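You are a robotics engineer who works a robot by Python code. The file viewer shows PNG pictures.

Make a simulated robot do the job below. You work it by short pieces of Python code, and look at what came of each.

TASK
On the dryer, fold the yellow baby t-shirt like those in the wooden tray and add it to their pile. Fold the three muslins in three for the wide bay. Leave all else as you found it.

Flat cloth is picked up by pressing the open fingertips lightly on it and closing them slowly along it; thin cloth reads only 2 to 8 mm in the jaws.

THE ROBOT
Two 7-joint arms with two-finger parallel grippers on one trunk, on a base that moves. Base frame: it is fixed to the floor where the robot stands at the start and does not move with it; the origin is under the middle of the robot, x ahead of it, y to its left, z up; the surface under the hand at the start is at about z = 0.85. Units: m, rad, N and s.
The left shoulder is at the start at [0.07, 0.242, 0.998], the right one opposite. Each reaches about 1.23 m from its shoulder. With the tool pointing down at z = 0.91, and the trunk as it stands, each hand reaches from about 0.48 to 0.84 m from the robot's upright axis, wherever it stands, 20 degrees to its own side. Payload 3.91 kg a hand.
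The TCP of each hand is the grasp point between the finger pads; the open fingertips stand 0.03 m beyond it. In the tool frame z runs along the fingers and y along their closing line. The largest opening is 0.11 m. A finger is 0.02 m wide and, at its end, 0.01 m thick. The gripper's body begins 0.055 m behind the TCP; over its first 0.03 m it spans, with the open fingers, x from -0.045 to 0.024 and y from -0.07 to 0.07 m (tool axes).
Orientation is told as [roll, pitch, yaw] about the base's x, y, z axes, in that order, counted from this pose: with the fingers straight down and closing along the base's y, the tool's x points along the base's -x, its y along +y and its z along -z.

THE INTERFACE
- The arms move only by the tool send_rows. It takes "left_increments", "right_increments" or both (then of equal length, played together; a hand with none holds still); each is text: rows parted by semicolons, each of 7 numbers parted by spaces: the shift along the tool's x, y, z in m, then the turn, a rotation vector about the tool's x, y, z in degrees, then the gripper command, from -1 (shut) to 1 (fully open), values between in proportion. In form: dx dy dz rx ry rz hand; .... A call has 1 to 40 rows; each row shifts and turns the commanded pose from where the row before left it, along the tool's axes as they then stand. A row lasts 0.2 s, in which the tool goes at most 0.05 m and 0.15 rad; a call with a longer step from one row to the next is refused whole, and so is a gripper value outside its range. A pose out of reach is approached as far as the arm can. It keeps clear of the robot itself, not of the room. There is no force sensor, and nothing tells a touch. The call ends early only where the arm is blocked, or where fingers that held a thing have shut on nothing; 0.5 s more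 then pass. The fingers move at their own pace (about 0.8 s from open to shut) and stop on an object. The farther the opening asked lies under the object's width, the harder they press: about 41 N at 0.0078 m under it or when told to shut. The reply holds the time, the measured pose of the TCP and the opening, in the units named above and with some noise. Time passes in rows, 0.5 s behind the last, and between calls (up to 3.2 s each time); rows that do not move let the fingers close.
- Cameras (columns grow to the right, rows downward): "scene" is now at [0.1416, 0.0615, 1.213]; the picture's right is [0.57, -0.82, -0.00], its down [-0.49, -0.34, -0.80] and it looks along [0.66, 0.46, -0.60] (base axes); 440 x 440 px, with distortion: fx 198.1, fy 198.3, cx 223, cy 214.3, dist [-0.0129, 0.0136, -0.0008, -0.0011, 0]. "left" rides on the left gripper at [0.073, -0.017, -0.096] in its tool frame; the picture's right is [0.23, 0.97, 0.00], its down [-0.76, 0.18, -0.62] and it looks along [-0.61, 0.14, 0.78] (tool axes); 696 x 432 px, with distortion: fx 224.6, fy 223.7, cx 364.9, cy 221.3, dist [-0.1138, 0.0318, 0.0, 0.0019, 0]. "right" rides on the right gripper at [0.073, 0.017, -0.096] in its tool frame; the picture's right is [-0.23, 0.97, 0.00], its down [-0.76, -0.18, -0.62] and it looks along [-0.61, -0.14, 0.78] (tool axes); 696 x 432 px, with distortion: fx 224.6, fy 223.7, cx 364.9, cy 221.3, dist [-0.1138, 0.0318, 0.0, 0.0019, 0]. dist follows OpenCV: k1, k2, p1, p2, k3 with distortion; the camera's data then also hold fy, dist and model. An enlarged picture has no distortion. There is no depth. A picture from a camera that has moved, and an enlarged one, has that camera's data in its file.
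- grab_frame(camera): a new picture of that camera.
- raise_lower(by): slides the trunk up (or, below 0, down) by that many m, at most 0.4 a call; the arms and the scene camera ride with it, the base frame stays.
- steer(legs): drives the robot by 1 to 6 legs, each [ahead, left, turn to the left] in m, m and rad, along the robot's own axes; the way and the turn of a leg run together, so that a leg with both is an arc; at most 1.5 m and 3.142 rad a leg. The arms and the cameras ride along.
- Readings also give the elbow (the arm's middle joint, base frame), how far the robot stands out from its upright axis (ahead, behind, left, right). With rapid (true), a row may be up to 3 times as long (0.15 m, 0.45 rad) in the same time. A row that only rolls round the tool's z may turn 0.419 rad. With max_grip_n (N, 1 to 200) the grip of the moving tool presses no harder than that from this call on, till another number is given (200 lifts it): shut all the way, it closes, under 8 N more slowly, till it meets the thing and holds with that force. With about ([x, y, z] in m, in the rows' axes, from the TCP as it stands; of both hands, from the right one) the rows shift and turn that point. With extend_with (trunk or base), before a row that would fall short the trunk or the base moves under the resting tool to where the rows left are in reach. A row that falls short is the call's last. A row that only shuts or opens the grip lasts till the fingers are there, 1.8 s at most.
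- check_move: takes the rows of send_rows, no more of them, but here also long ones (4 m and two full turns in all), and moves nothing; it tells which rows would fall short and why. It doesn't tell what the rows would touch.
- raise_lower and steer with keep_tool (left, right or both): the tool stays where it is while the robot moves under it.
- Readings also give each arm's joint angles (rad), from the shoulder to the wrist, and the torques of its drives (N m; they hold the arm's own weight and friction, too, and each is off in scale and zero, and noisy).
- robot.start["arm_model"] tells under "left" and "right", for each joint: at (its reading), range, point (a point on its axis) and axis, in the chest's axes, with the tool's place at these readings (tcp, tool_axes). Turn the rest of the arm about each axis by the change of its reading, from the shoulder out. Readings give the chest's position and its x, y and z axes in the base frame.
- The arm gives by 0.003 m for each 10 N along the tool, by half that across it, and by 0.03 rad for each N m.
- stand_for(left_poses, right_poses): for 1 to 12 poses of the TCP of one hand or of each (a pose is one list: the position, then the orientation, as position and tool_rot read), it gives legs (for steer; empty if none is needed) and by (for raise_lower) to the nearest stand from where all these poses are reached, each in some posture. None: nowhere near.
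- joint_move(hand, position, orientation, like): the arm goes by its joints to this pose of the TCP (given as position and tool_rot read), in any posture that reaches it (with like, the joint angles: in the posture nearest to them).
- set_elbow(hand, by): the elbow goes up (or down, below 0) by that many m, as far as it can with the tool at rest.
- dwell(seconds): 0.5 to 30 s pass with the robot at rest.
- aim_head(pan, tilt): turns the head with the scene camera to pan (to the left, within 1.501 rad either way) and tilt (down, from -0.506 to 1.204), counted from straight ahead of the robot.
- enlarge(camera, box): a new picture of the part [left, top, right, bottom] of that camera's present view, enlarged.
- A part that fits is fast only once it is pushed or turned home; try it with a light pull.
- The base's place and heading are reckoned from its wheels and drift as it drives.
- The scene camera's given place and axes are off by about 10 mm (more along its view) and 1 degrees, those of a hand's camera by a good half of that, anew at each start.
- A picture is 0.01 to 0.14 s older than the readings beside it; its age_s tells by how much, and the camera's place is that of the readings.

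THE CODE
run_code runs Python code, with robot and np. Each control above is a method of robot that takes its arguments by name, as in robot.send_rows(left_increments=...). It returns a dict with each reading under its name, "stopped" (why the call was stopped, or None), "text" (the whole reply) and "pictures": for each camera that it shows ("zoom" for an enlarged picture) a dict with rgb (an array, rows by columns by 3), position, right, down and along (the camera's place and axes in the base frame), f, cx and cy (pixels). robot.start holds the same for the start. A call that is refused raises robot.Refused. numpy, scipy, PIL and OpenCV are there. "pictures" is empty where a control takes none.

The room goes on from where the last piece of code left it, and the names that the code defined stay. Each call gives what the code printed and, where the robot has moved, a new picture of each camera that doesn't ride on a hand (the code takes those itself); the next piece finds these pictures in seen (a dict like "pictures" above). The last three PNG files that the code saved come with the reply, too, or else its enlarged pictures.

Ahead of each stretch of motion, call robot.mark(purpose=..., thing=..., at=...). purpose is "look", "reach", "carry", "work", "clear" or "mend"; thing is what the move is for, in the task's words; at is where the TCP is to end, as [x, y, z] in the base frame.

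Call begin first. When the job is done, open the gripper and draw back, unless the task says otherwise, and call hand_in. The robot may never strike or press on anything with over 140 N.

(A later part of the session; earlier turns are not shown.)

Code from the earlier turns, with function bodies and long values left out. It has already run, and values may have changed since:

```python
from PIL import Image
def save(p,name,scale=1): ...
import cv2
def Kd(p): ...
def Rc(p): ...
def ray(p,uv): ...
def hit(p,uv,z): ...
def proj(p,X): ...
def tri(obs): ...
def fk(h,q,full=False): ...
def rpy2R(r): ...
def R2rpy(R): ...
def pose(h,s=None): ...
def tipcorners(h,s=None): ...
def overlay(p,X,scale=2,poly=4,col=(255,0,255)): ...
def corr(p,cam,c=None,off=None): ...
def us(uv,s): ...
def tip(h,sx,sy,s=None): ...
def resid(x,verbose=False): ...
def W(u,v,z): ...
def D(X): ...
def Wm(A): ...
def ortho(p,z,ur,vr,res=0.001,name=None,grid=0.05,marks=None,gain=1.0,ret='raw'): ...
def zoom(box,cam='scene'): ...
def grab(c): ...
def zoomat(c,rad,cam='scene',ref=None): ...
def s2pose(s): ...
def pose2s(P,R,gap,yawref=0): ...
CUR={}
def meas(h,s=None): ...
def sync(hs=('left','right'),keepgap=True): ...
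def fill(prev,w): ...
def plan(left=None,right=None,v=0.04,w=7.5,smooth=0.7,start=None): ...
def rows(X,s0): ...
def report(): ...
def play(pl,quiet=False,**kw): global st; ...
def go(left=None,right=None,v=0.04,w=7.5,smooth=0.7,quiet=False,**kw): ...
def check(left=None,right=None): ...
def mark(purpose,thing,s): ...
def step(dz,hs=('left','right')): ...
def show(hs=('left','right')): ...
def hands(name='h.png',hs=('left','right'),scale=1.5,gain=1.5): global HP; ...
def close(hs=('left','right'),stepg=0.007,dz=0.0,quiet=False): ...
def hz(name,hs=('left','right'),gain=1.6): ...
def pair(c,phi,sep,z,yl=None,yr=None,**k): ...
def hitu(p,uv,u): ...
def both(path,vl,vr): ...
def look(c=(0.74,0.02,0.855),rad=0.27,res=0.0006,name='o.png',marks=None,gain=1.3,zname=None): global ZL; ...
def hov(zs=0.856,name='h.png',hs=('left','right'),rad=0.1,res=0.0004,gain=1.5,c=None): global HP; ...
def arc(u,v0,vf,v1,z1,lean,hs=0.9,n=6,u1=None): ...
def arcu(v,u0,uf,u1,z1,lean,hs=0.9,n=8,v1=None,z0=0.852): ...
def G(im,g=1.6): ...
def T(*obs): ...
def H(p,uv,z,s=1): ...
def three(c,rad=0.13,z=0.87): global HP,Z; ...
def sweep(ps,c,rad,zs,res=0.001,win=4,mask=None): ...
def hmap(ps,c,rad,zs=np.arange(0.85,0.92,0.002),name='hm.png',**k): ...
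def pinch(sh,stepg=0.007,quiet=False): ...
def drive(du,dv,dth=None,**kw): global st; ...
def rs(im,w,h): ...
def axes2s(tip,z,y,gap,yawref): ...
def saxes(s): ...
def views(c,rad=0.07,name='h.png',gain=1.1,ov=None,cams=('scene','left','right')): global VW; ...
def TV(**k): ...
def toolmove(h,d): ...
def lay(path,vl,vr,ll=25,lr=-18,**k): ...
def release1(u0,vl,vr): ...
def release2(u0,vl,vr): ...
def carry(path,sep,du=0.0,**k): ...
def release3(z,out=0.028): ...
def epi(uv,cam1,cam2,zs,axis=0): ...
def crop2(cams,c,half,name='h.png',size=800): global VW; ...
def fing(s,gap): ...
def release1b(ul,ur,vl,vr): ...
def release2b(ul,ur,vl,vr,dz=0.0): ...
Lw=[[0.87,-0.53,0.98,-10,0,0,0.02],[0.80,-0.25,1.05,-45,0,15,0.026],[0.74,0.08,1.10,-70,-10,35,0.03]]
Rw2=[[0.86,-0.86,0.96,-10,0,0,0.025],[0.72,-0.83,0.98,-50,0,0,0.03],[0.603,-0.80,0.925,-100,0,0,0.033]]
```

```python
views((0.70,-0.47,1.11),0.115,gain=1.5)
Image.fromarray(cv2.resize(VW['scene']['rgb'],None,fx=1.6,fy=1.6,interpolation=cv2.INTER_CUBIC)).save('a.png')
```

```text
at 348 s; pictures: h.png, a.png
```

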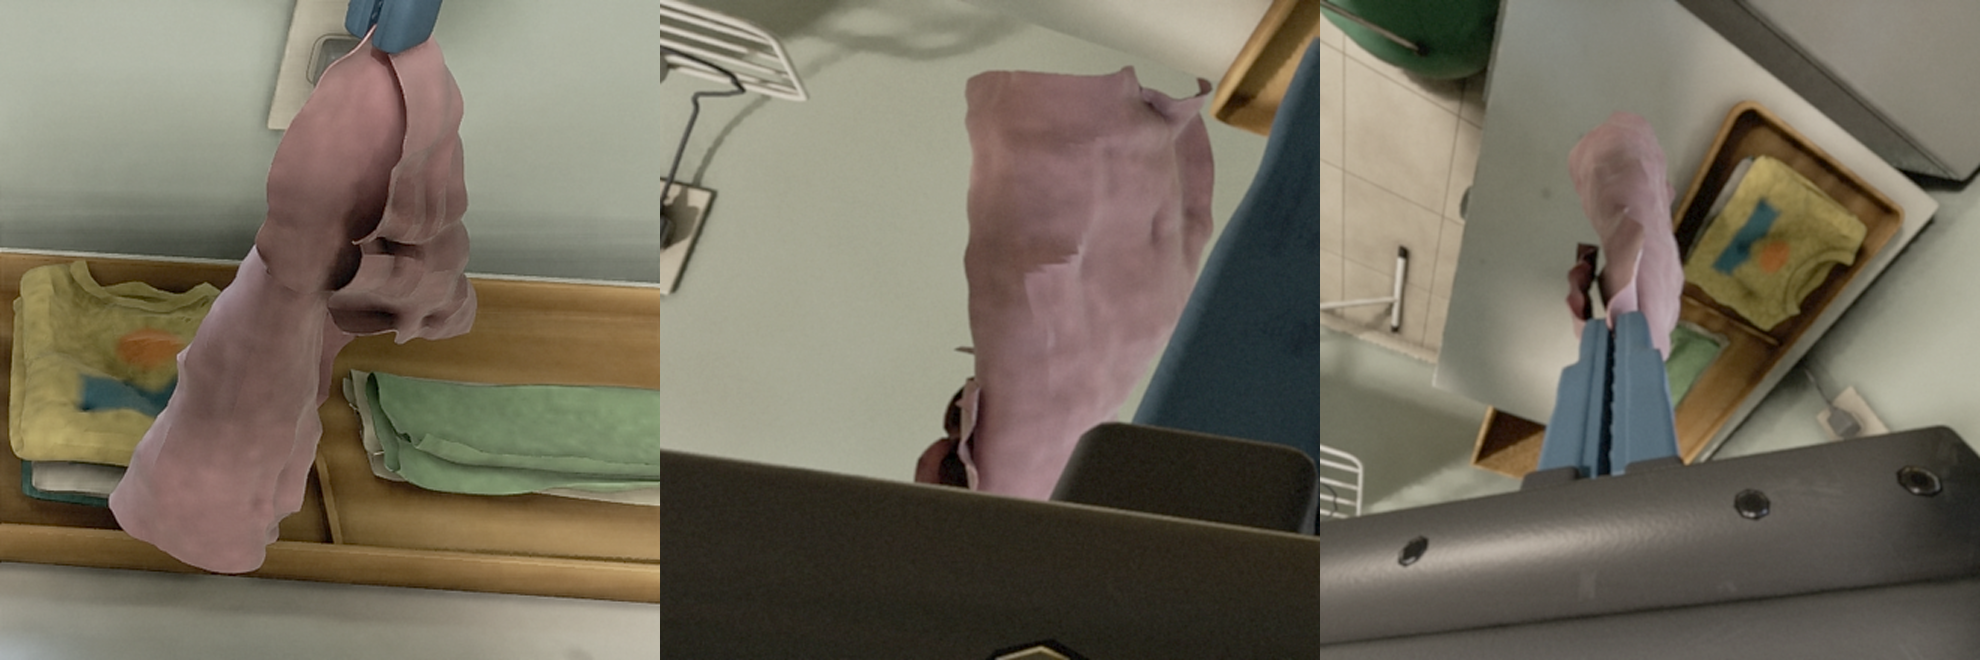

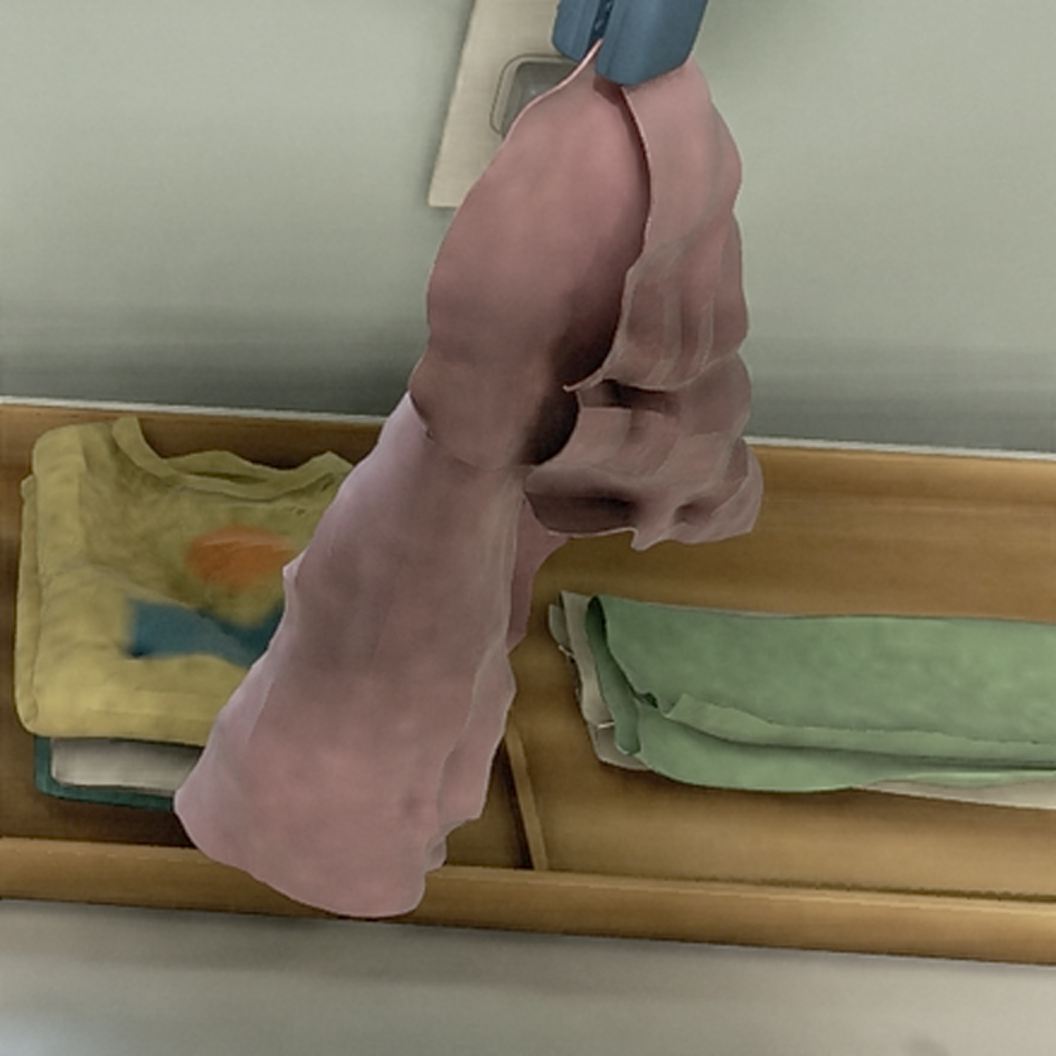

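```python
go(right=[[0.76,-0.10,1.25,-35]],v=0.04,w=7)
views((0.76,-0.09,1.125),0.12,gain=1.5)
Image.fromarray(cv2.resize(VW['scene']['rgb'],None,fx=1.6,fy=1.6,interpolation=cv2.INTER_CUBIC)).save('a.png')
```

```text
12 rows, t 350.6
left tip [  0.7394   0.0796   1.0991 -69.7338 -10.1395  34.7493   0.0308] err [-0.0006 -0.0004 -0.0009] q [ 1.01  1.44 -0.96  2.02  1.96 -1.18 -0.72] elb [0.25 0.44 1.25]
right tip [  0.7594  -0.0993   1.2488 -34.8049   0.2065  -0.004    0.0019] err [-0.0006  0.0007 -0.0012] q [ 1.94  0.09 -1.63  1.56  1.93 -1.55  2.06] elb [ 0.65 -0.6   1.47]
at 351 s; pictures: scene, h.png, a.png
```

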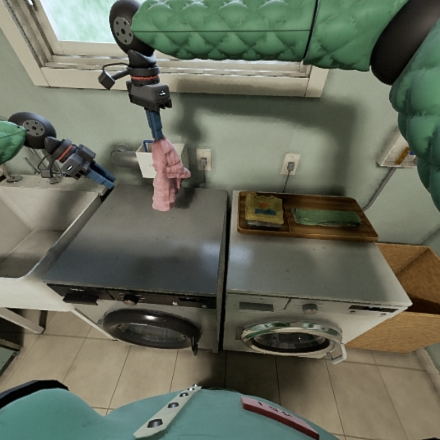

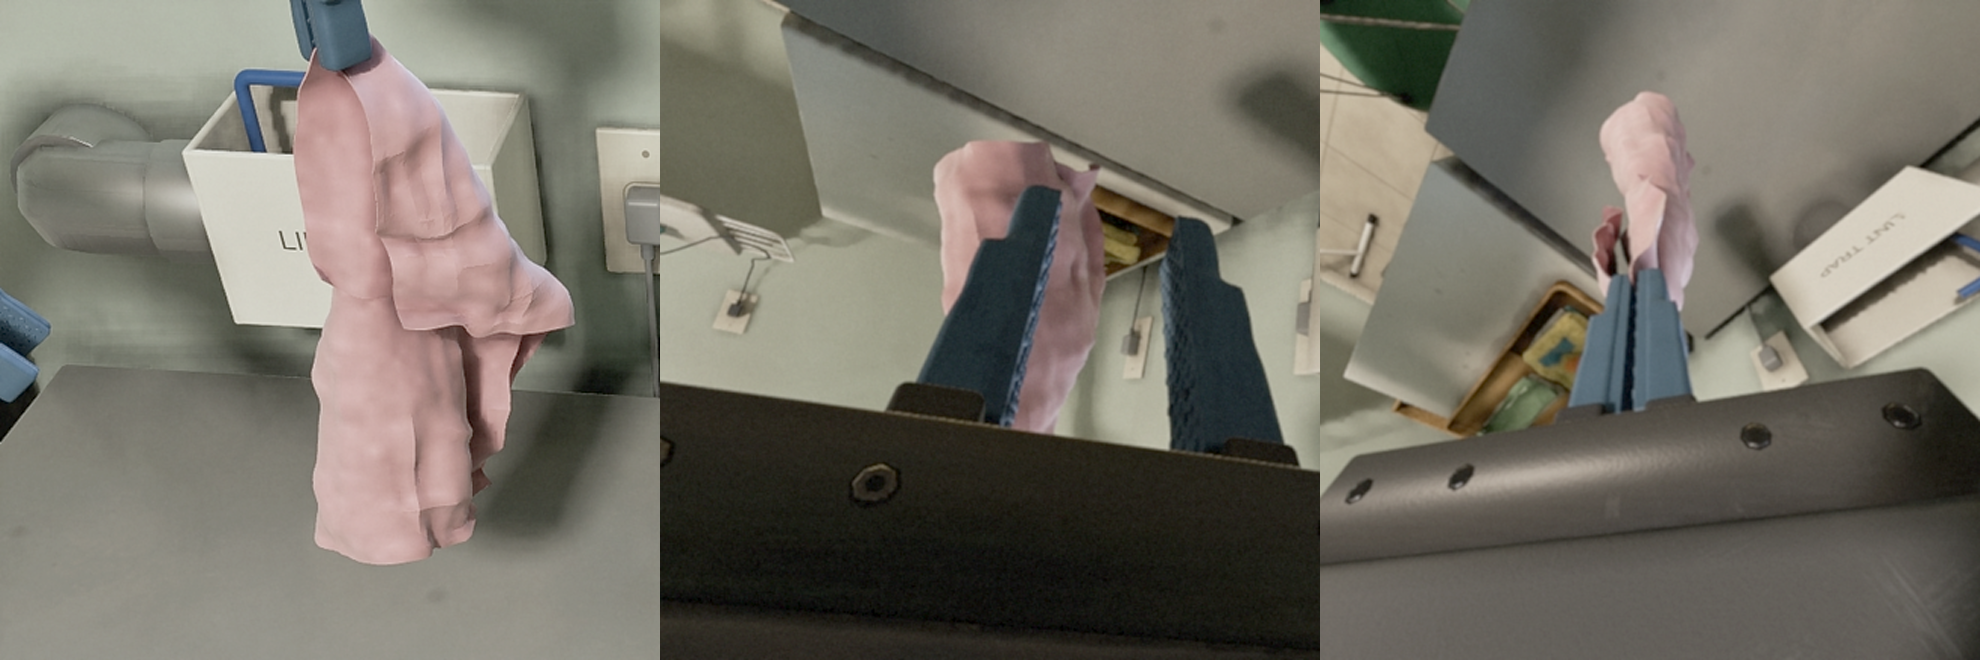

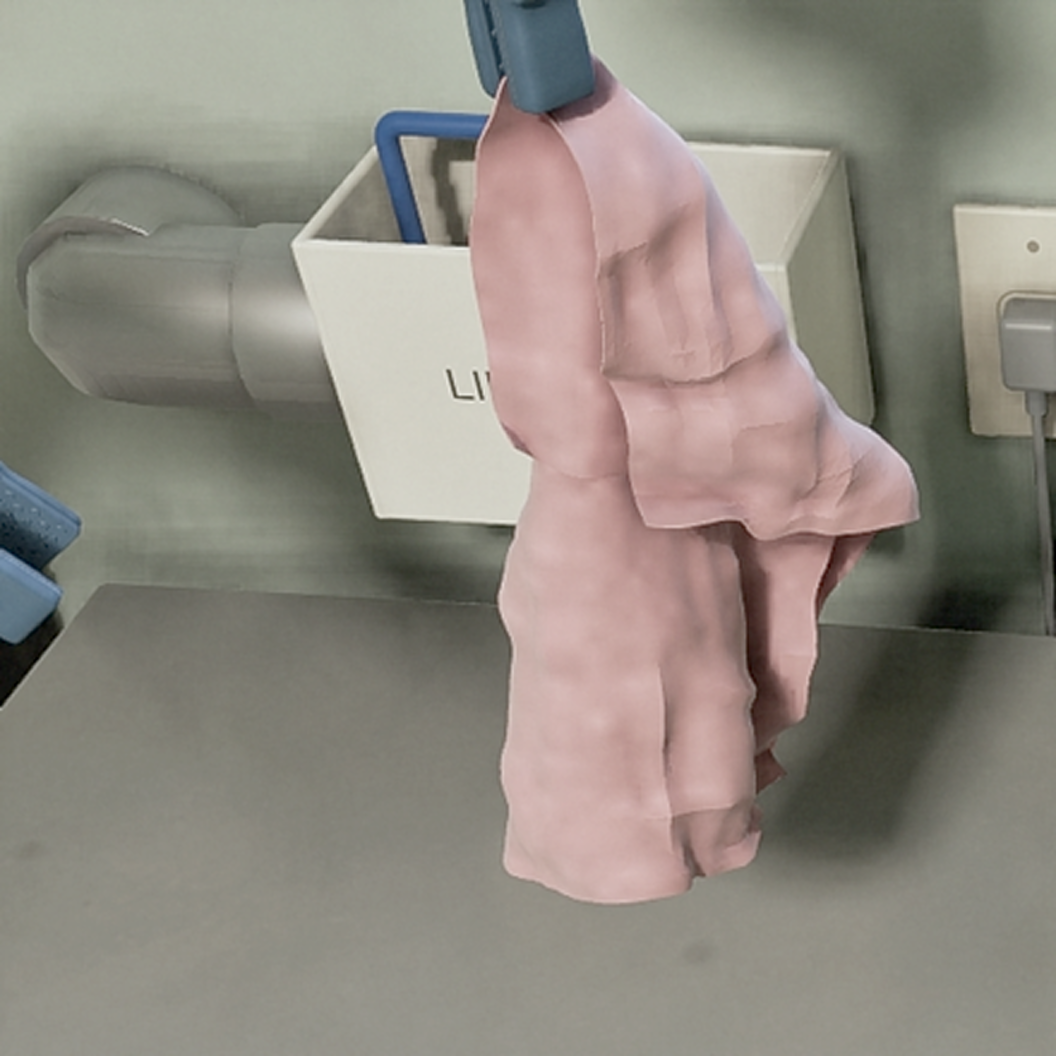

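```python
views((0.74,-0.11,1.14),0.06,gain=1.3)
```

```text
at 354 s; pictures: h.png
```

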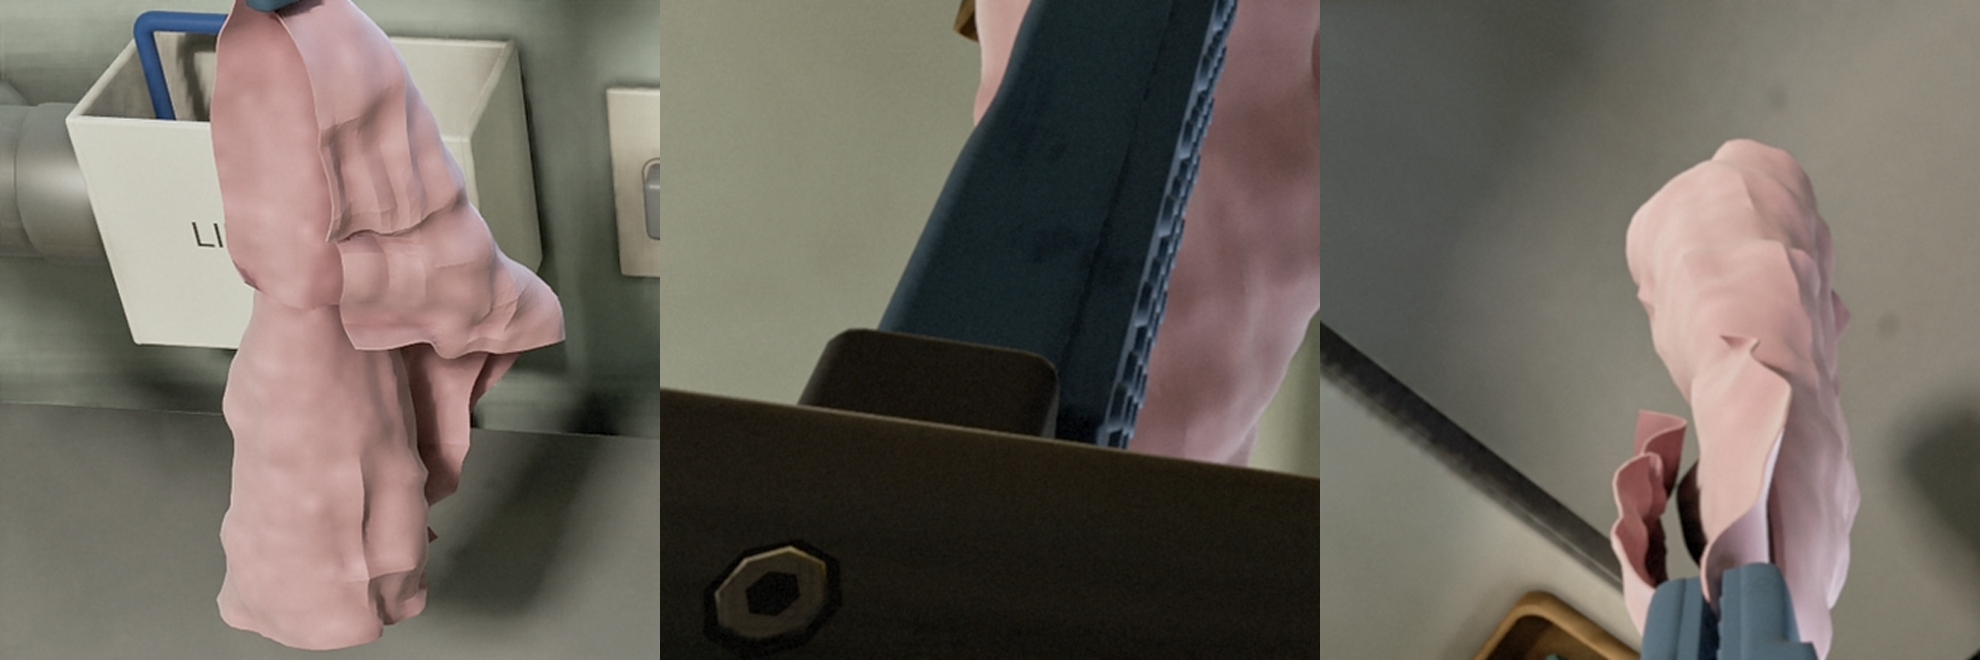

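```python
np.set_printoptions(suppress=True,precision=4)
print('near corner',TV(scene=(356,349),right=(1639,410)))
print('far corner',TV(scene=(246,278),right=(1722,337)))
for uv in [(356,349),(343,300),(337,248),(328,240),(328,190),(318,130),(305,60),(430,343),(450,357),(565,342),(246,278),(300,308),(215,130),(300,648),(220,600)]:
    print(uv); print(epi(uv,'scene','right',[0.70,0.72,0.74,0.76,0.78,0.80]).round(3))
print(D(VW['right']['position']),D(VW['scene']['position']))
```

```text
near corner (array([ 0.7355, -0.1132,  1.1336]), array([0.0005, 0.0005]))
far corner (array([ 0.7383, -0.0783,  1.1578]), array([0.0003, 0.0003]))
(356, 349)
[[   0.7     -0.128    1.158 1486.471  381.166]
 [   0.72    -0.119    1.144 1578.02   396.406]
 [   0.74    -0.111    1.13  1656.969  409.548]
 [   0.76    -0.102    1.116 1725.752  420.998]
 [   0.78    -0.094    1.103 1786.214  431.063]
 [   0.8     -0.086    1.089 1839.779  439.98 ]]
(343, 300)
[[   0.7     -0.127    1.176 1468.526  397.941]
 [   0.72    -0.118    1.163 1567.92   413.748]
 [   0.74    -0.11     1.15  1653.187  427.309]
 [   0.76    -0.101    1.137 1727.138  439.07 ]
 [   0.78    -0.093    1.124 1791.887  449.367]
 [   0.8     -0.085    1.111 1849.051  458.458]]
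(337, 248)
[[   0.7     -0.128    1.195 1441.309  426.942]
 [   0.72    -0.12     1.183 1549.756  442.844]
 [   0.74    -0.112    1.17  1642.254  456.408]
 [   0.76    -0.103    1.158 1722.08   468.113]
 [   0.78    -0.095    1.146 1791.672  478.318]
 [   0.8     -0.087    1.134 1852.878  487.293]]
(328, 240)
[[   0.7     -0.126    1.197 1442.833  422.383]
 [   0.72    -0.118    1.185 1553.205  438.764]
 [   0.74    -0.109    1.173 1647.21   452.716]
 [   0.76    -0.101    1.161 1728.238  464.742]
 [   0.78    -0.092    1.149 1798.802  475.215]
 [   0.8     -0.084    1.137 1860.806  484.417]]
(328, 190)
[[   0.7     -0.129    1.215 1408.696  460.807]
 [   0.72    -0.121    1.203 1528.878  476.723]
 [   0.74    -0.113    1.192 1630.628  490.198]
 [   0.76    -0.104    1.181 1717.887  501.753]
 [   0.78    -0.096    1.169 1793.543  511.772]
 [   0.8     -0.088    1.158 1859.766  520.542]]
(318, 130)
[[   0.7     -0.13     1.234 1370.184  500.498]
 [   0.72    -0.122    1.224 1504.688  516.126]
 [   0.74    -0.114    1.213 1617.563  529.242]
 [   0.76    -0.105    1.203 1713.638  540.405]
 [   0.78    -0.097    1.192 1796.403  550.021]
 [   0.8     -0.089    1.182 1868.445  558.392]]
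(305, 60)
[[   0.7     -0.131    1.256 1317.642  553.992]
 [   0.72    -0.122    1.246 1472.61   568.713]
 [   0.74    -0.114    1.236 1601.065  580.915]
 [   0.76    -0.106    1.227 1709.275  591.194]
 [   0.78    -0.098    1.217 1801.677  599.971]
 [   0.8     -0.089    1.208 1881.498  607.554]]
(430, 343)
[[   0.7     -0.153    1.162 1434.813  458.832]
 [   0.72    -0.145    1.148 1524.508  470.891]
 [   0.74    -0.138    1.135 1602.062  481.317]
 [   0.76    -0.131    1.121 1669.782  490.422]
 [   0.78    -0.123    1.108 1729.428  498.441]
 [   0.8     -0.116    1.094 1782.362  505.558]]
(450, 357)
[[   0.7     -0.159    1.157 1430.213  468.541]
 [   0.72    -0.151    1.143 1517.368  479.925]
 [   0.74    -0.144    1.129 1592.87   489.787]
 [   0.76    -0.137    1.116 1658.909  498.413]
 [   0.78    -0.13     1.102 1717.16   506.022]
 [   0.8     -0.123    1.088 1768.923  512.783]]
(565, 342)
[[   0.7     -0.197    1.165 1357.81   576.268]
 [   0.72    -0.192    1.152 1443.008  583.794]
 [   0.74    -0.186    1.138 1517.036  590.333]
 [   0.76    -0.181    1.125 1581.955  596.067]
 [   0.78    -0.176    1.112 1639.349  601.137]
 [   0.8     -0.17     1.098 1690.454  605.651]]
(246, 278)
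[[   0.7     -0.096    1.182 1531.375  295.598]
 [   0.72    -0.087    1.169 1638.964  317.361]
 [   0.74    -0.077    1.157 1730.541  335.886]
 [   0.76    -0.067    1.144 1809.433  351.845]
 [   0.78    -0.058    1.131 1878.104  365.736]
 [   0.8     -0.048    1.119 1938.42   377.937]]
(300, 308)
[[   0.7     -0.112    1.172 1504.86   343.986]
 [   0.72    -0.103    1.159 1604.825  362.16 ]
 [   0.74    -0.094    1.146 1690.46   377.729]
 [   0.76    -0.085    1.133 1764.641  391.215]
 [   0.78    -0.076    1.12  1829.521  403.01 ]
 [   0.8     -0.067    1.106 1886.747  413.414]]
(215, 130)
[[   0.7     -0.098    1.232 1459.629  357.57 ]
 [   0.72    -0.089    1.222 1602.619  382.397]
 [   0.74    -0.079    1.211 1721.503  403.039]
 [   0.76    -0.07     1.201 1821.903  420.472]
 [   0.78    -0.06     1.19  1907.819  435.39 ]
 [   0.8     -0.05     1.18  1982.174  448.3  ]]
(300, 648)
[[   0.7     -0.081    1.02  1646.317  186.931]
 [   0.72    -0.07     1.001 1706.643  202.34 ]
 [   0.74    -0.06     0.981 1759.714  215.896]
 [   0.76    -0.05     0.961 1806.766  227.914]
 [   0.78    -0.039    0.942 1848.767  238.642]
 [   0.8     -0.029    0.922 1886.489  248.277]]
(220, 600)
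[[   0.7     -0.055    1.042 1687.386  120.106]
 [   0.72    -0.043    1.024 1753.336  139.04 ]
 [   0.74    -0.032    1.005 1811.053  155.61 ]
 [   0.76    -0.02     0.986 1861.987  170.233]
 [   0.78    -0.009    0.968 1907.269  183.233]
 [   0.8      0.002    0.949 1947.79   194.866]]
[ 0.7144 -0.0461  1.3684] [ 0.2281 -0.325   1.481 ]
at 354 s; pictures: none, as the robot has not moved
```

```python
zt=np.array([0.707,-0.707,-0.08]); yt=np.array([0.707,0.707,0])
def yz(y,z,h): return [0.7071*(y+z),0.7071*(y-z),h]
p=axes2s(yz(0.436,0.556,1.149),zt,yt,0.024,-50); print(p,saxes(p))
mid=CUR['left']+(p-CUR['left'])*0.55; mid[:3]=[0.695,0.0,1.135]
check([mid,p],None)
```

```text
[  0.7014  -0.0849   1.149  -45.     -60.4049  60.4049   0.024 ] [[-0.0564  0.0564 -0.9968]
 [ 0.7071  0.7071  0.    ]
 [ 0.7049 -0.7049 -0.0798]]
every row is in reach
at 354 s; pictures: scene
```

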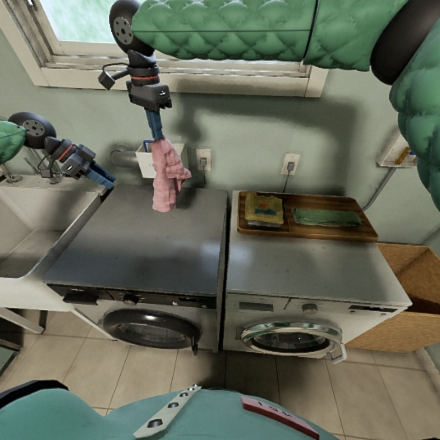

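```python
mark('reach','pink muslin corner',yz(0.4435,0.624,1.144))
go(left=[mid,p],v=0.03,w=7)
views((0.737,-0.112,1.145),0.05,gain=1.3)
```

```text
11 rows, t 360.6
left tip [  0.7018  -0.0856   1.1479 -45.065  -60.5338  60.2846   0.0248] err [ 0.0003 -0.0008 -0.0011] q [-0.53  1.82  0.15  2.44  1.98  0.4  -0.53] elb [0.26 0.43 1.38]
right tip [  0.76    -0.0991   1.2492 -34.805    0.1595   0.0287   0.0019] err [ 0.      0.0009 -0.0008] q [ 1.94  0.08 -1.64  1.56  1.94 -1.54  2.05] elb [ 0.65 -0.6   1.48]
at 361 s; pictures: scene, h.png
```

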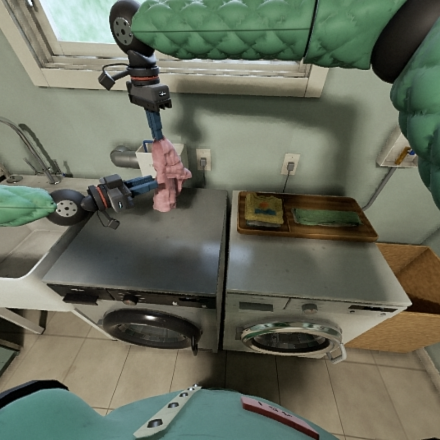

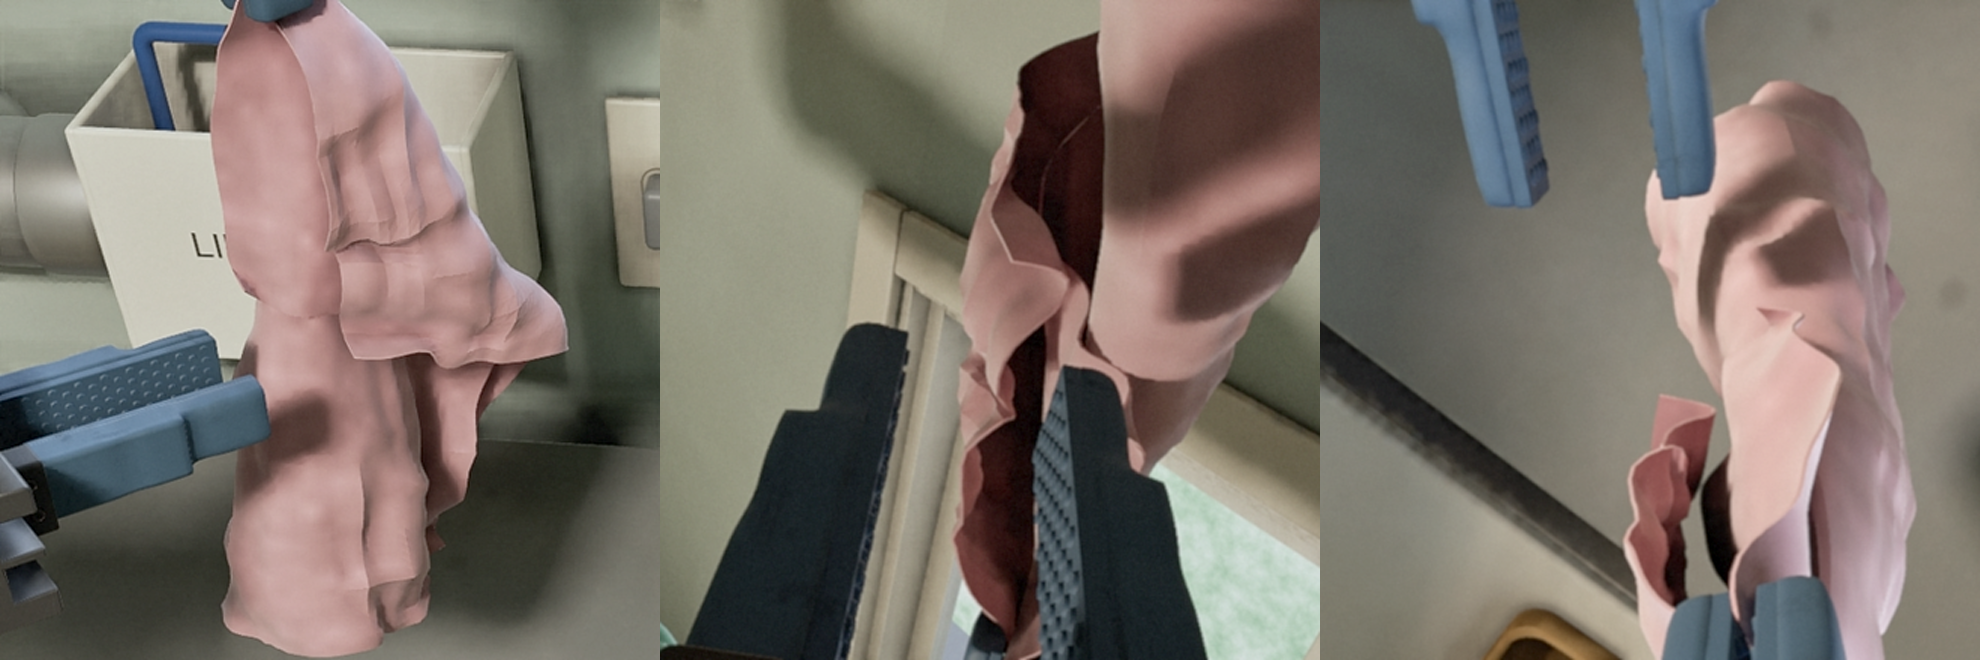

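```python
def toyz(P): return np.round([0.7071*(P[0]+P[1]),0.7071*(P[0]-P[1]),P[2]],4)
for nm,k in dict(corner=dict(scene=(355,358),left=(1011,260),right=(1661,394)),cornerLR=dict(left=(1011,260),right=(1661,394)),bulge=dict(left=(1067,277),right=(1716,409)),
   low=dict(scene=(430,352),left=(992,207)),edge=dict(scene=(328,250),left=(1012,418),right=(1682,448)),body=dict(left=(1095,345),right=(1722,385))).items():
    r=TV(**k); print(nm,r,toyz(r[0]))
g=axes2s(yz(0.4435,0.624,1.144),zt,yt,0.024,-50)
views((0.737,-0.112,1.145),0.05,gain=1.3,ov=fing(g,0.024))
```

```text
corner (array([ 0.7354, -0.1128,  1.1356]), array([0.0015, 0.0014, 0.0013])) [0.4402 0.5998 1.1356]
cornerLR (array([ 0.7359, -0.1126,  1.1369]), array([0.0008, 0.0008])) [0.4407 0.6    1.1369]
bulge (array([ 0.7478, -0.1059,  1.139 ]), array([0.001, 0.001])) [0.4539 0.6037 1.139 ]
low (array([ 0.748 , -0.1348,  1.1316]), array([0.002, 0.002])) [0.4336 0.6242 1.1316]
edge (array([ 0.7424, -0.108 ,  1.173 ]), array([0.0012, 0.0011, 0.0008])) [0.4486 0.6013 1.173 ]
body (array([ 0.7455, -0.0957,  1.1496]), array([0.0019, 0.0019])) [0.4595 0.5948 1.1496]
at 361 s; pictures: h.png
```

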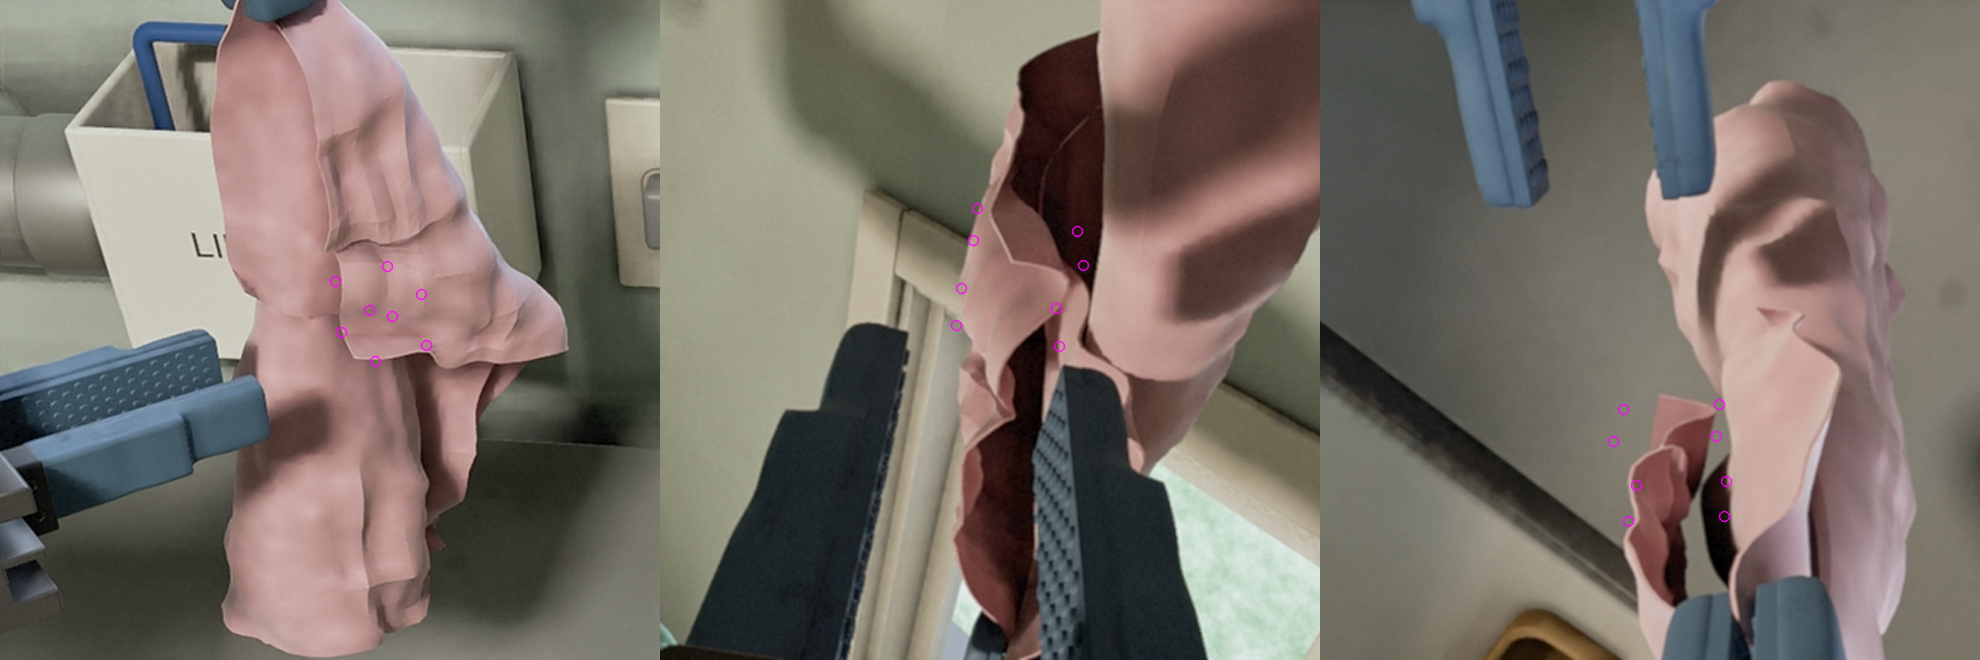

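```python
g=axes2s(yz(0.4405,0.622,1.155),zt,yt,0.026,-50)
m=axes2s(yz(0.4395,0.588,1.157),zt,yt,0.026,-50)
go(left=[m,g],v=0.014,smooth=0.5)
views((0.742,-0.118,1.15),0.05,gain=1.3)
```

```text
7 rows, t 362.3
left tip [  0.7512  -0.1285   1.1534 -45.1401 -60.4103  60.4062   0.0248] err [-0.0001 -0.0002 -0.0016] q [-0.74  2.05  0.33  2.37  2.08  0.57 -0.5 ] elb [0.36 0.38 1.45]
right tip [  0.7599  -0.099    1.2492 -34.805    0.1595   0.0287   0.0019] err [-0.0001  0.001  -0.0008] q [ 1.95  0.08 -1.64  1.56  1.94 -1.54  2.05] elb [ 0.65 -0.6   1.48]
at 363 s; pictures: scene, h.png
```

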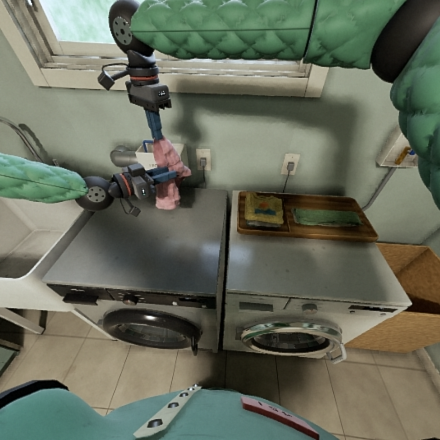

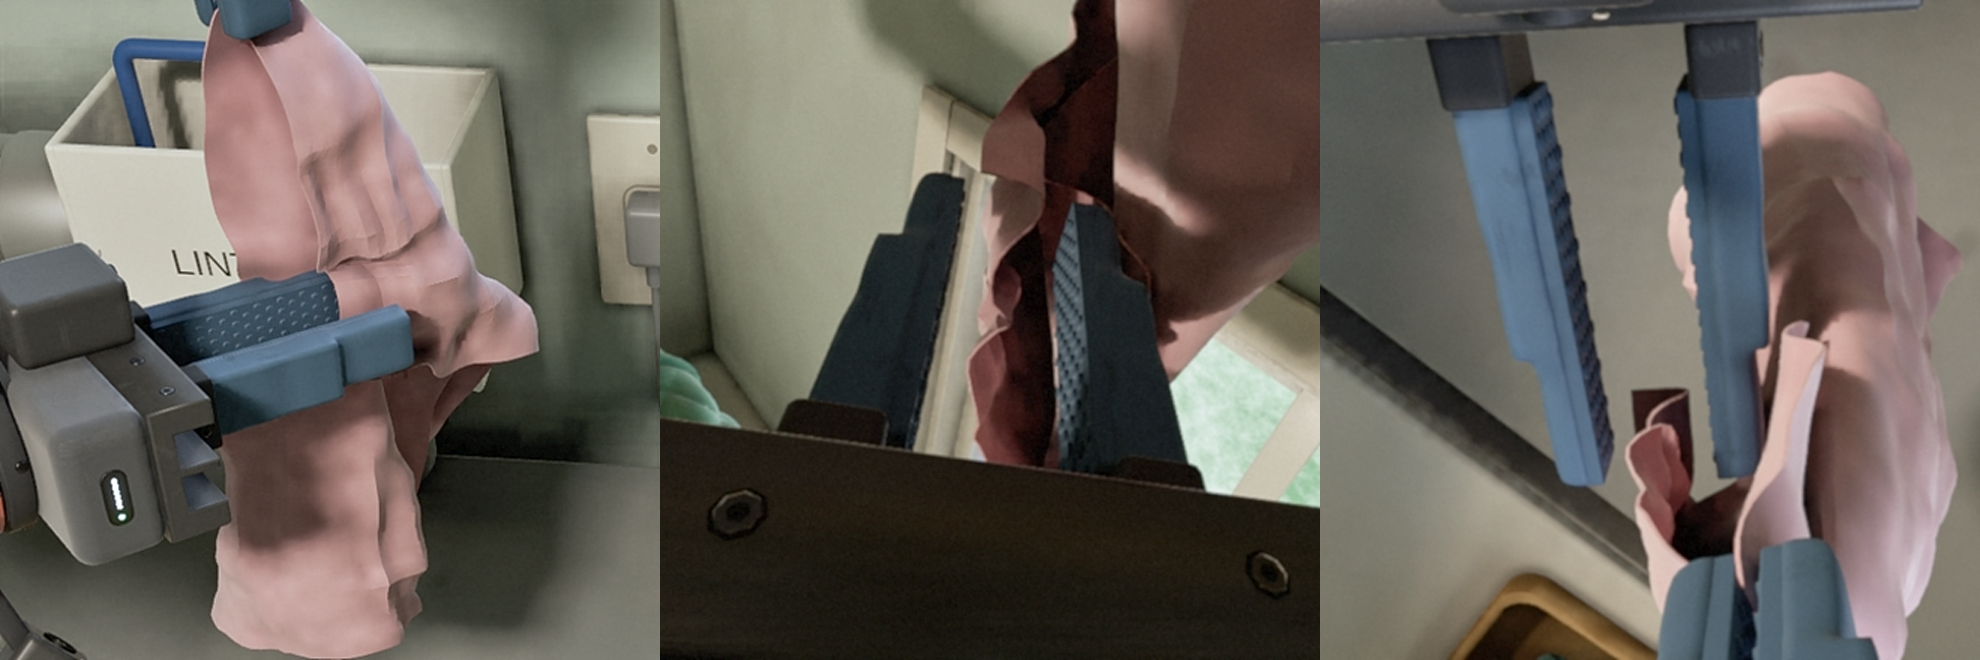

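```python
pinch({'left':(0,0)},stepg=0.006)
views((0.742,-0.118,1.15),0.05,gain=1.3)
```

```text
7 rows, t 365.1
left tip [  0.7506  -0.1288   1.1538 -44.9225 -60.2359  60.5026   0.0019] err [-0.0007 -0.0005 -0.0012] q [-0.74  2.05  0.33  2.37  2.08  0.57 -0.49] elb [0.36 0.38 1.45]
right tip [  0.7596  -0.0988   1.2493 -34.805    0.1595   0.0287   0.0019] err [-0.0004  0.0012 -0.0007] q [ 1.94  0.08 -1.64  1.56  1.94 -1.54  2.05] elb [ 0.65 -0.6   1.48]
at 366 s; pictures: scene, h.png
```

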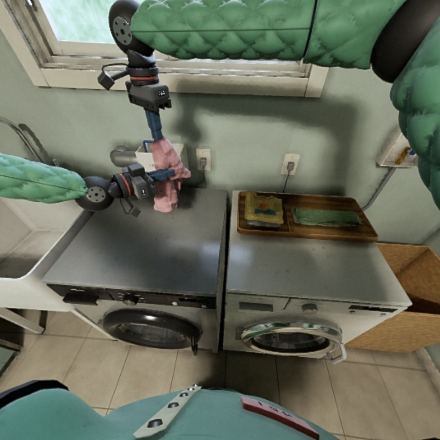

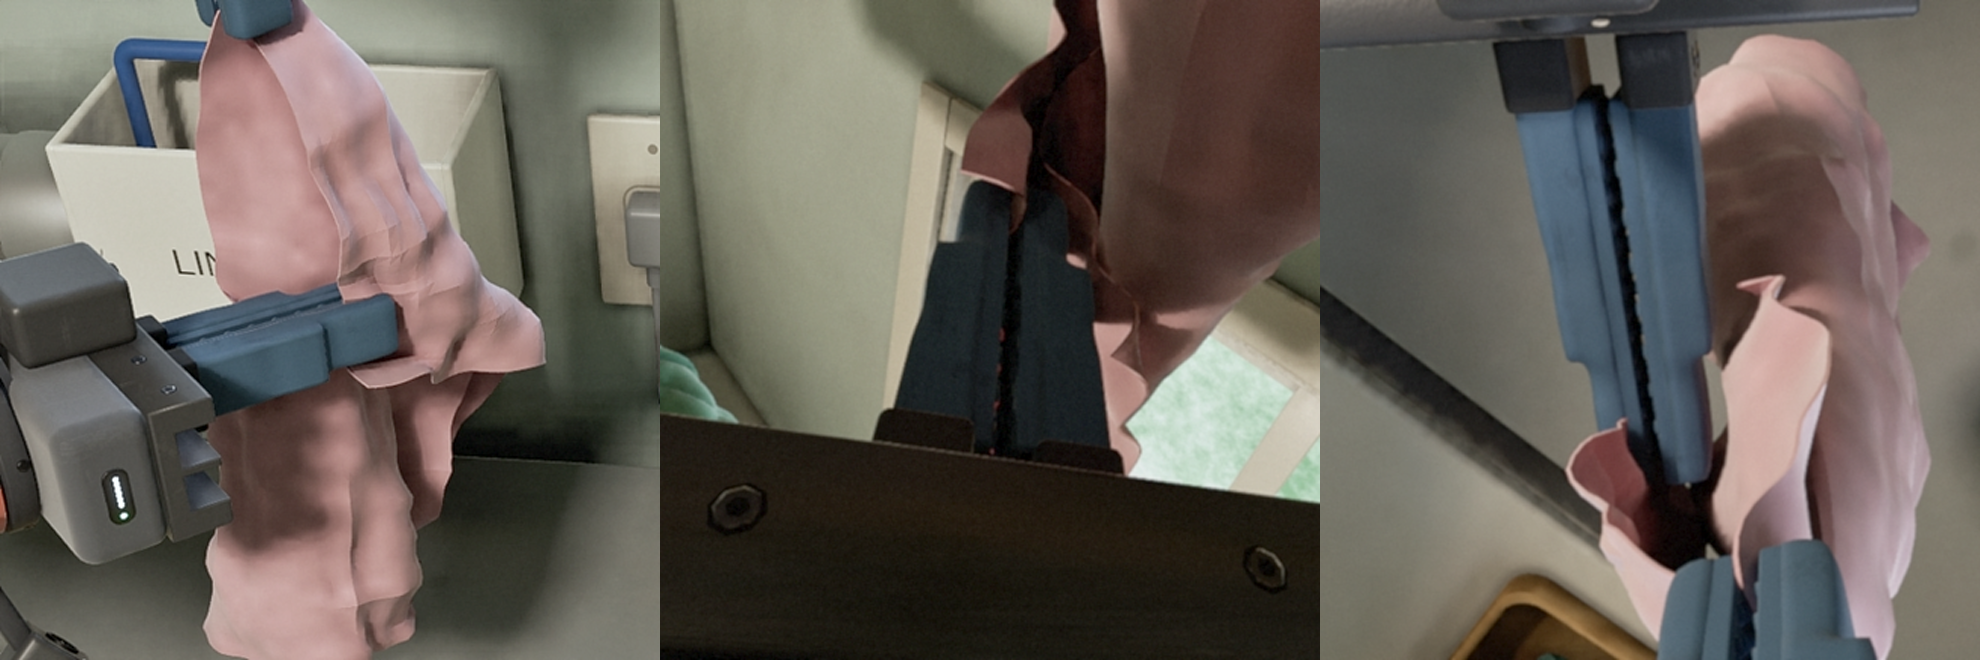

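```python
CUR['left'][6]=0
Lw=[[0.745,-0.10,1.215,-45,-42,42,0],[0.745,-0.06,1.30,-45,-22,22,0]]
Rw=[[0.788,-0.135,1.285,-35,7,-12,0],[0.808,-0.132,1.29,-35,15,-25,0]]
Lw2=[[0.745,-0.06,1.30,-45,-22,22,0],[0.76,-0.045,1.345,-45,-10,14,0],[0.775,-0.04,1.37,-45,0,8,0]]
Rw2=[[0.81,-0.135,1.29,-35,15,-25,0.022],[0.80,-0.22,1.28,0,-5,-35,0.024],[0.73,-0.24,1.20,40,-35,-40,0.024]]
check(Lw+Lw2,Rw+Rw2)
```

```text
every row is in reach
at 366 s; pictures: scene
```

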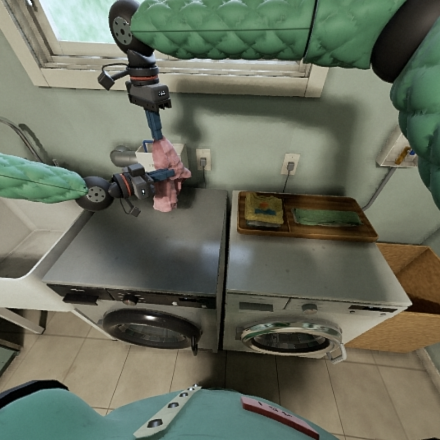

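```python
mark('work','pink muslin',Lw[-1])
go(Lw,Rw,v=0.025,w=7)
views((0.775,-0.095,1.17),0.15,gain=1.3)
```

```text
10 rows, t 368.6
left tip [  0.7444  -0.0618   1.2997 -44.9686 -21.748   22.0888   0.0019] err [-0.0006 -0.0018 -0.0003] q [-0.18  2.32  0.3   2.16  2.32 -0.68 -0.17] elb [0.26 0.29 1.64]
right tip [  0.8075  -0.1296   1.2901 -34.9958  15.2415 -25.3632   0.0019] err [-0.0005  0.0024  0.0001] q [ 1.76  0.24 -1.44  1.49  2.12 -1.41  1.88] elb [ 0.67 -0.68  1.39]
at 369 s; pictures: scene, h.png
```

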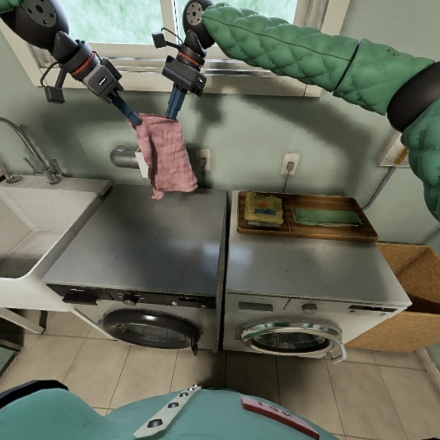

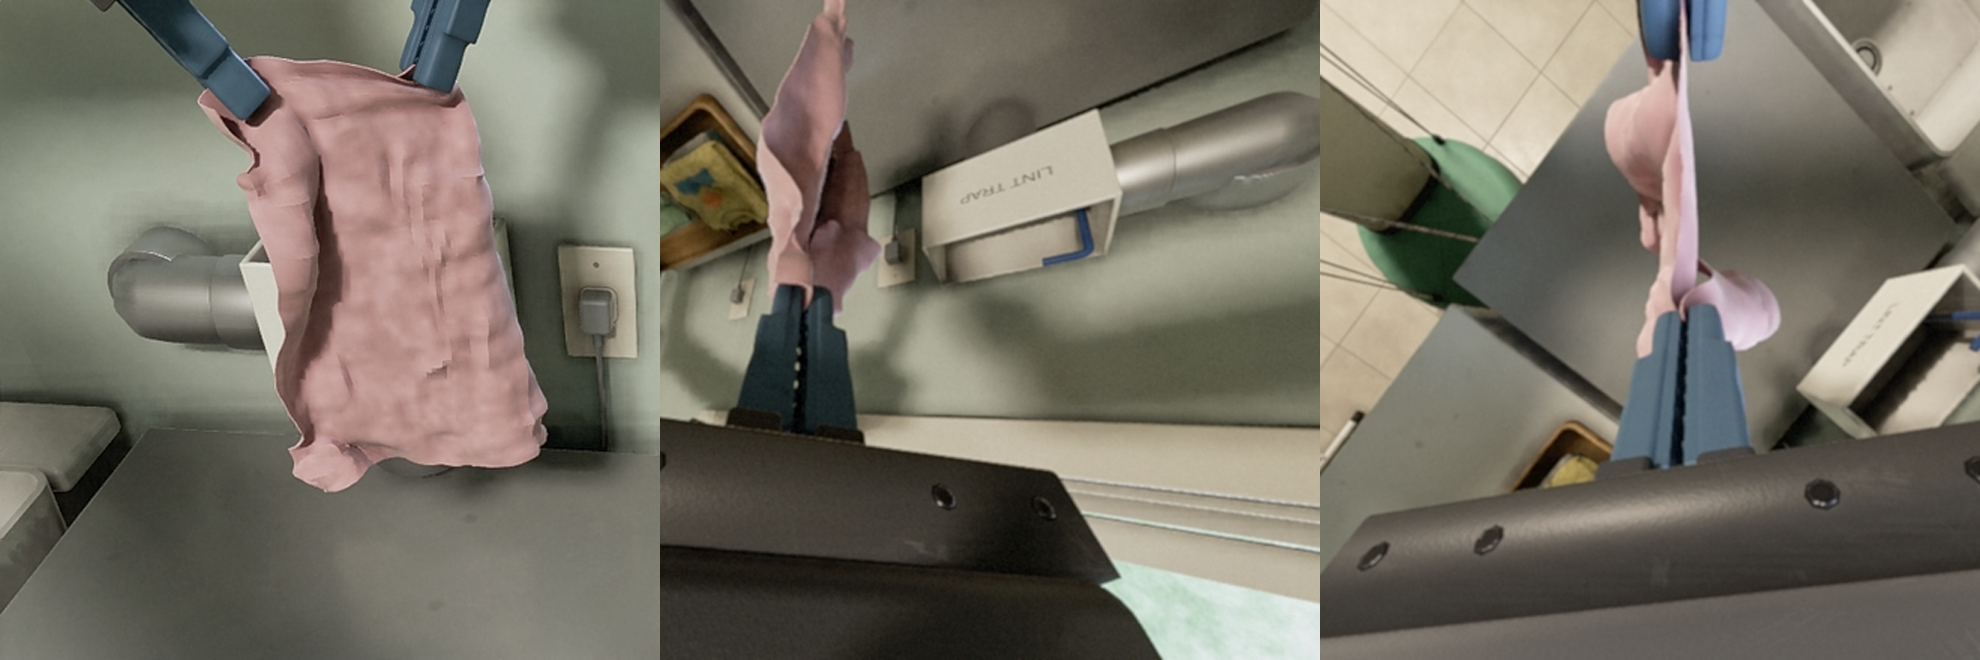

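```python
mark('clear','pink muslin',Rw2[-1])
go(Lw2,Rw2,v=[0.008,0.03,0.03],w=7,smooth=0.5)
views((0.775,-0.04,1.19),0.2,gain=1.3)
```

```text
16 rows, t 373.4
left tip [  0.7748  -0.0399   1.3692 -44.6604   0.0128   8.0965   0.0019] err [-0.0002  0.0001 -0.0008] q [-0.46  2.32  0.7   1.84  2.33 -1.4  -0.11] elb [0.35 0.28 1.61]
right tip [  0.7301  -0.239    1.199   40.0182 -34.6863 -40.1231   0.0248] err [ 0.0001  0.001  -0.001 ] q [ 1.66  0.63 -1.53  2.27  0.93 -0.99  1.16] elb [ 0.6  -0.87  1.32]
at 374 s; pictures: scene, h.png
```

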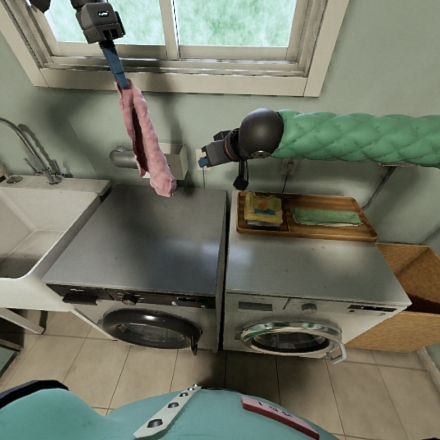

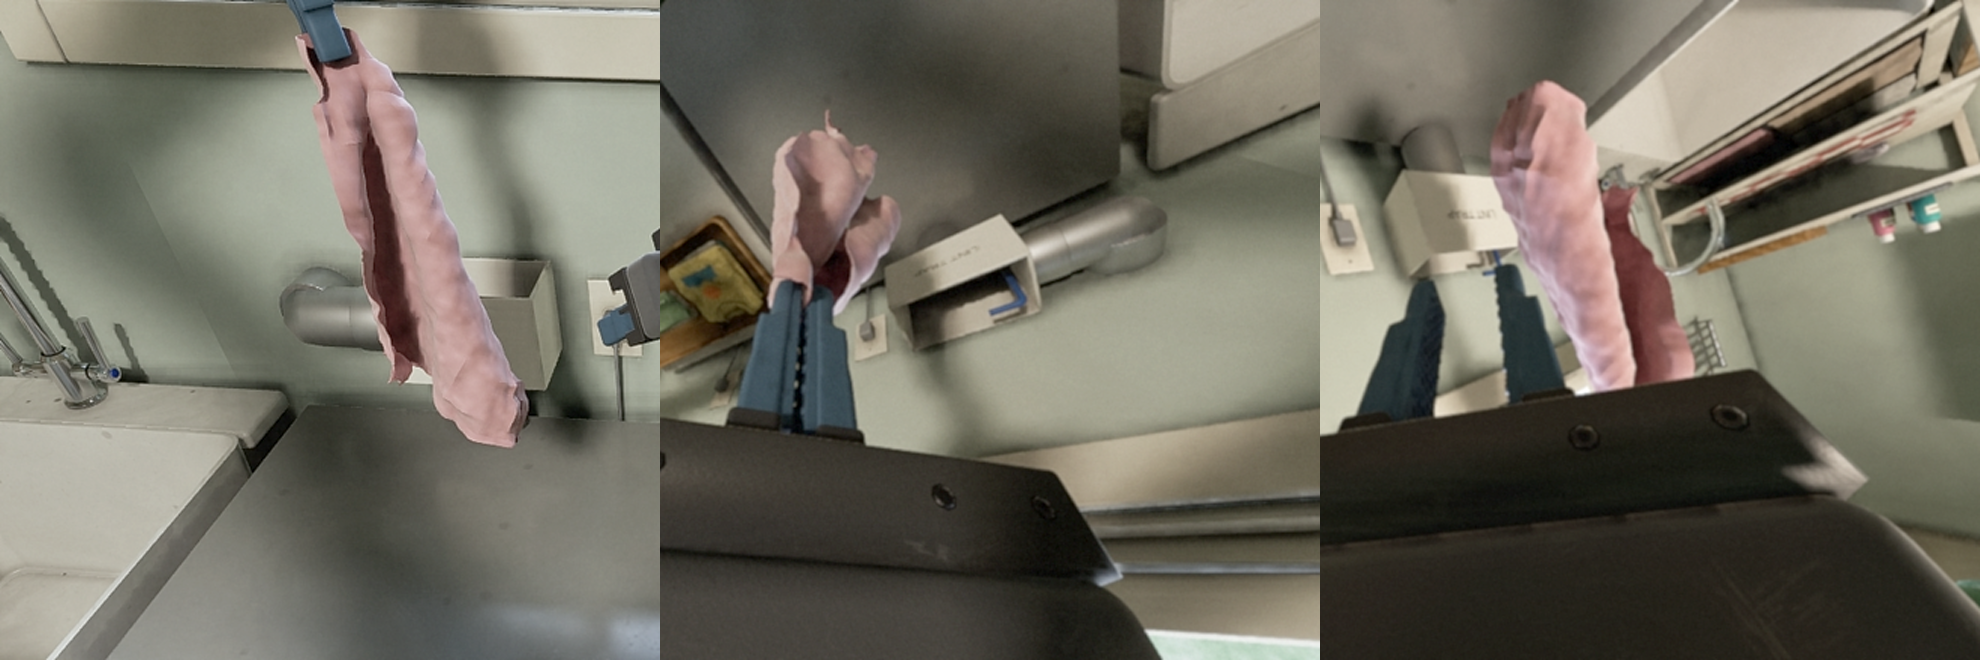

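```python
views((0.775,-0.04,1.12),0.085,gain=1.3)
```

```text
at 375 s; pictures: h.png
```

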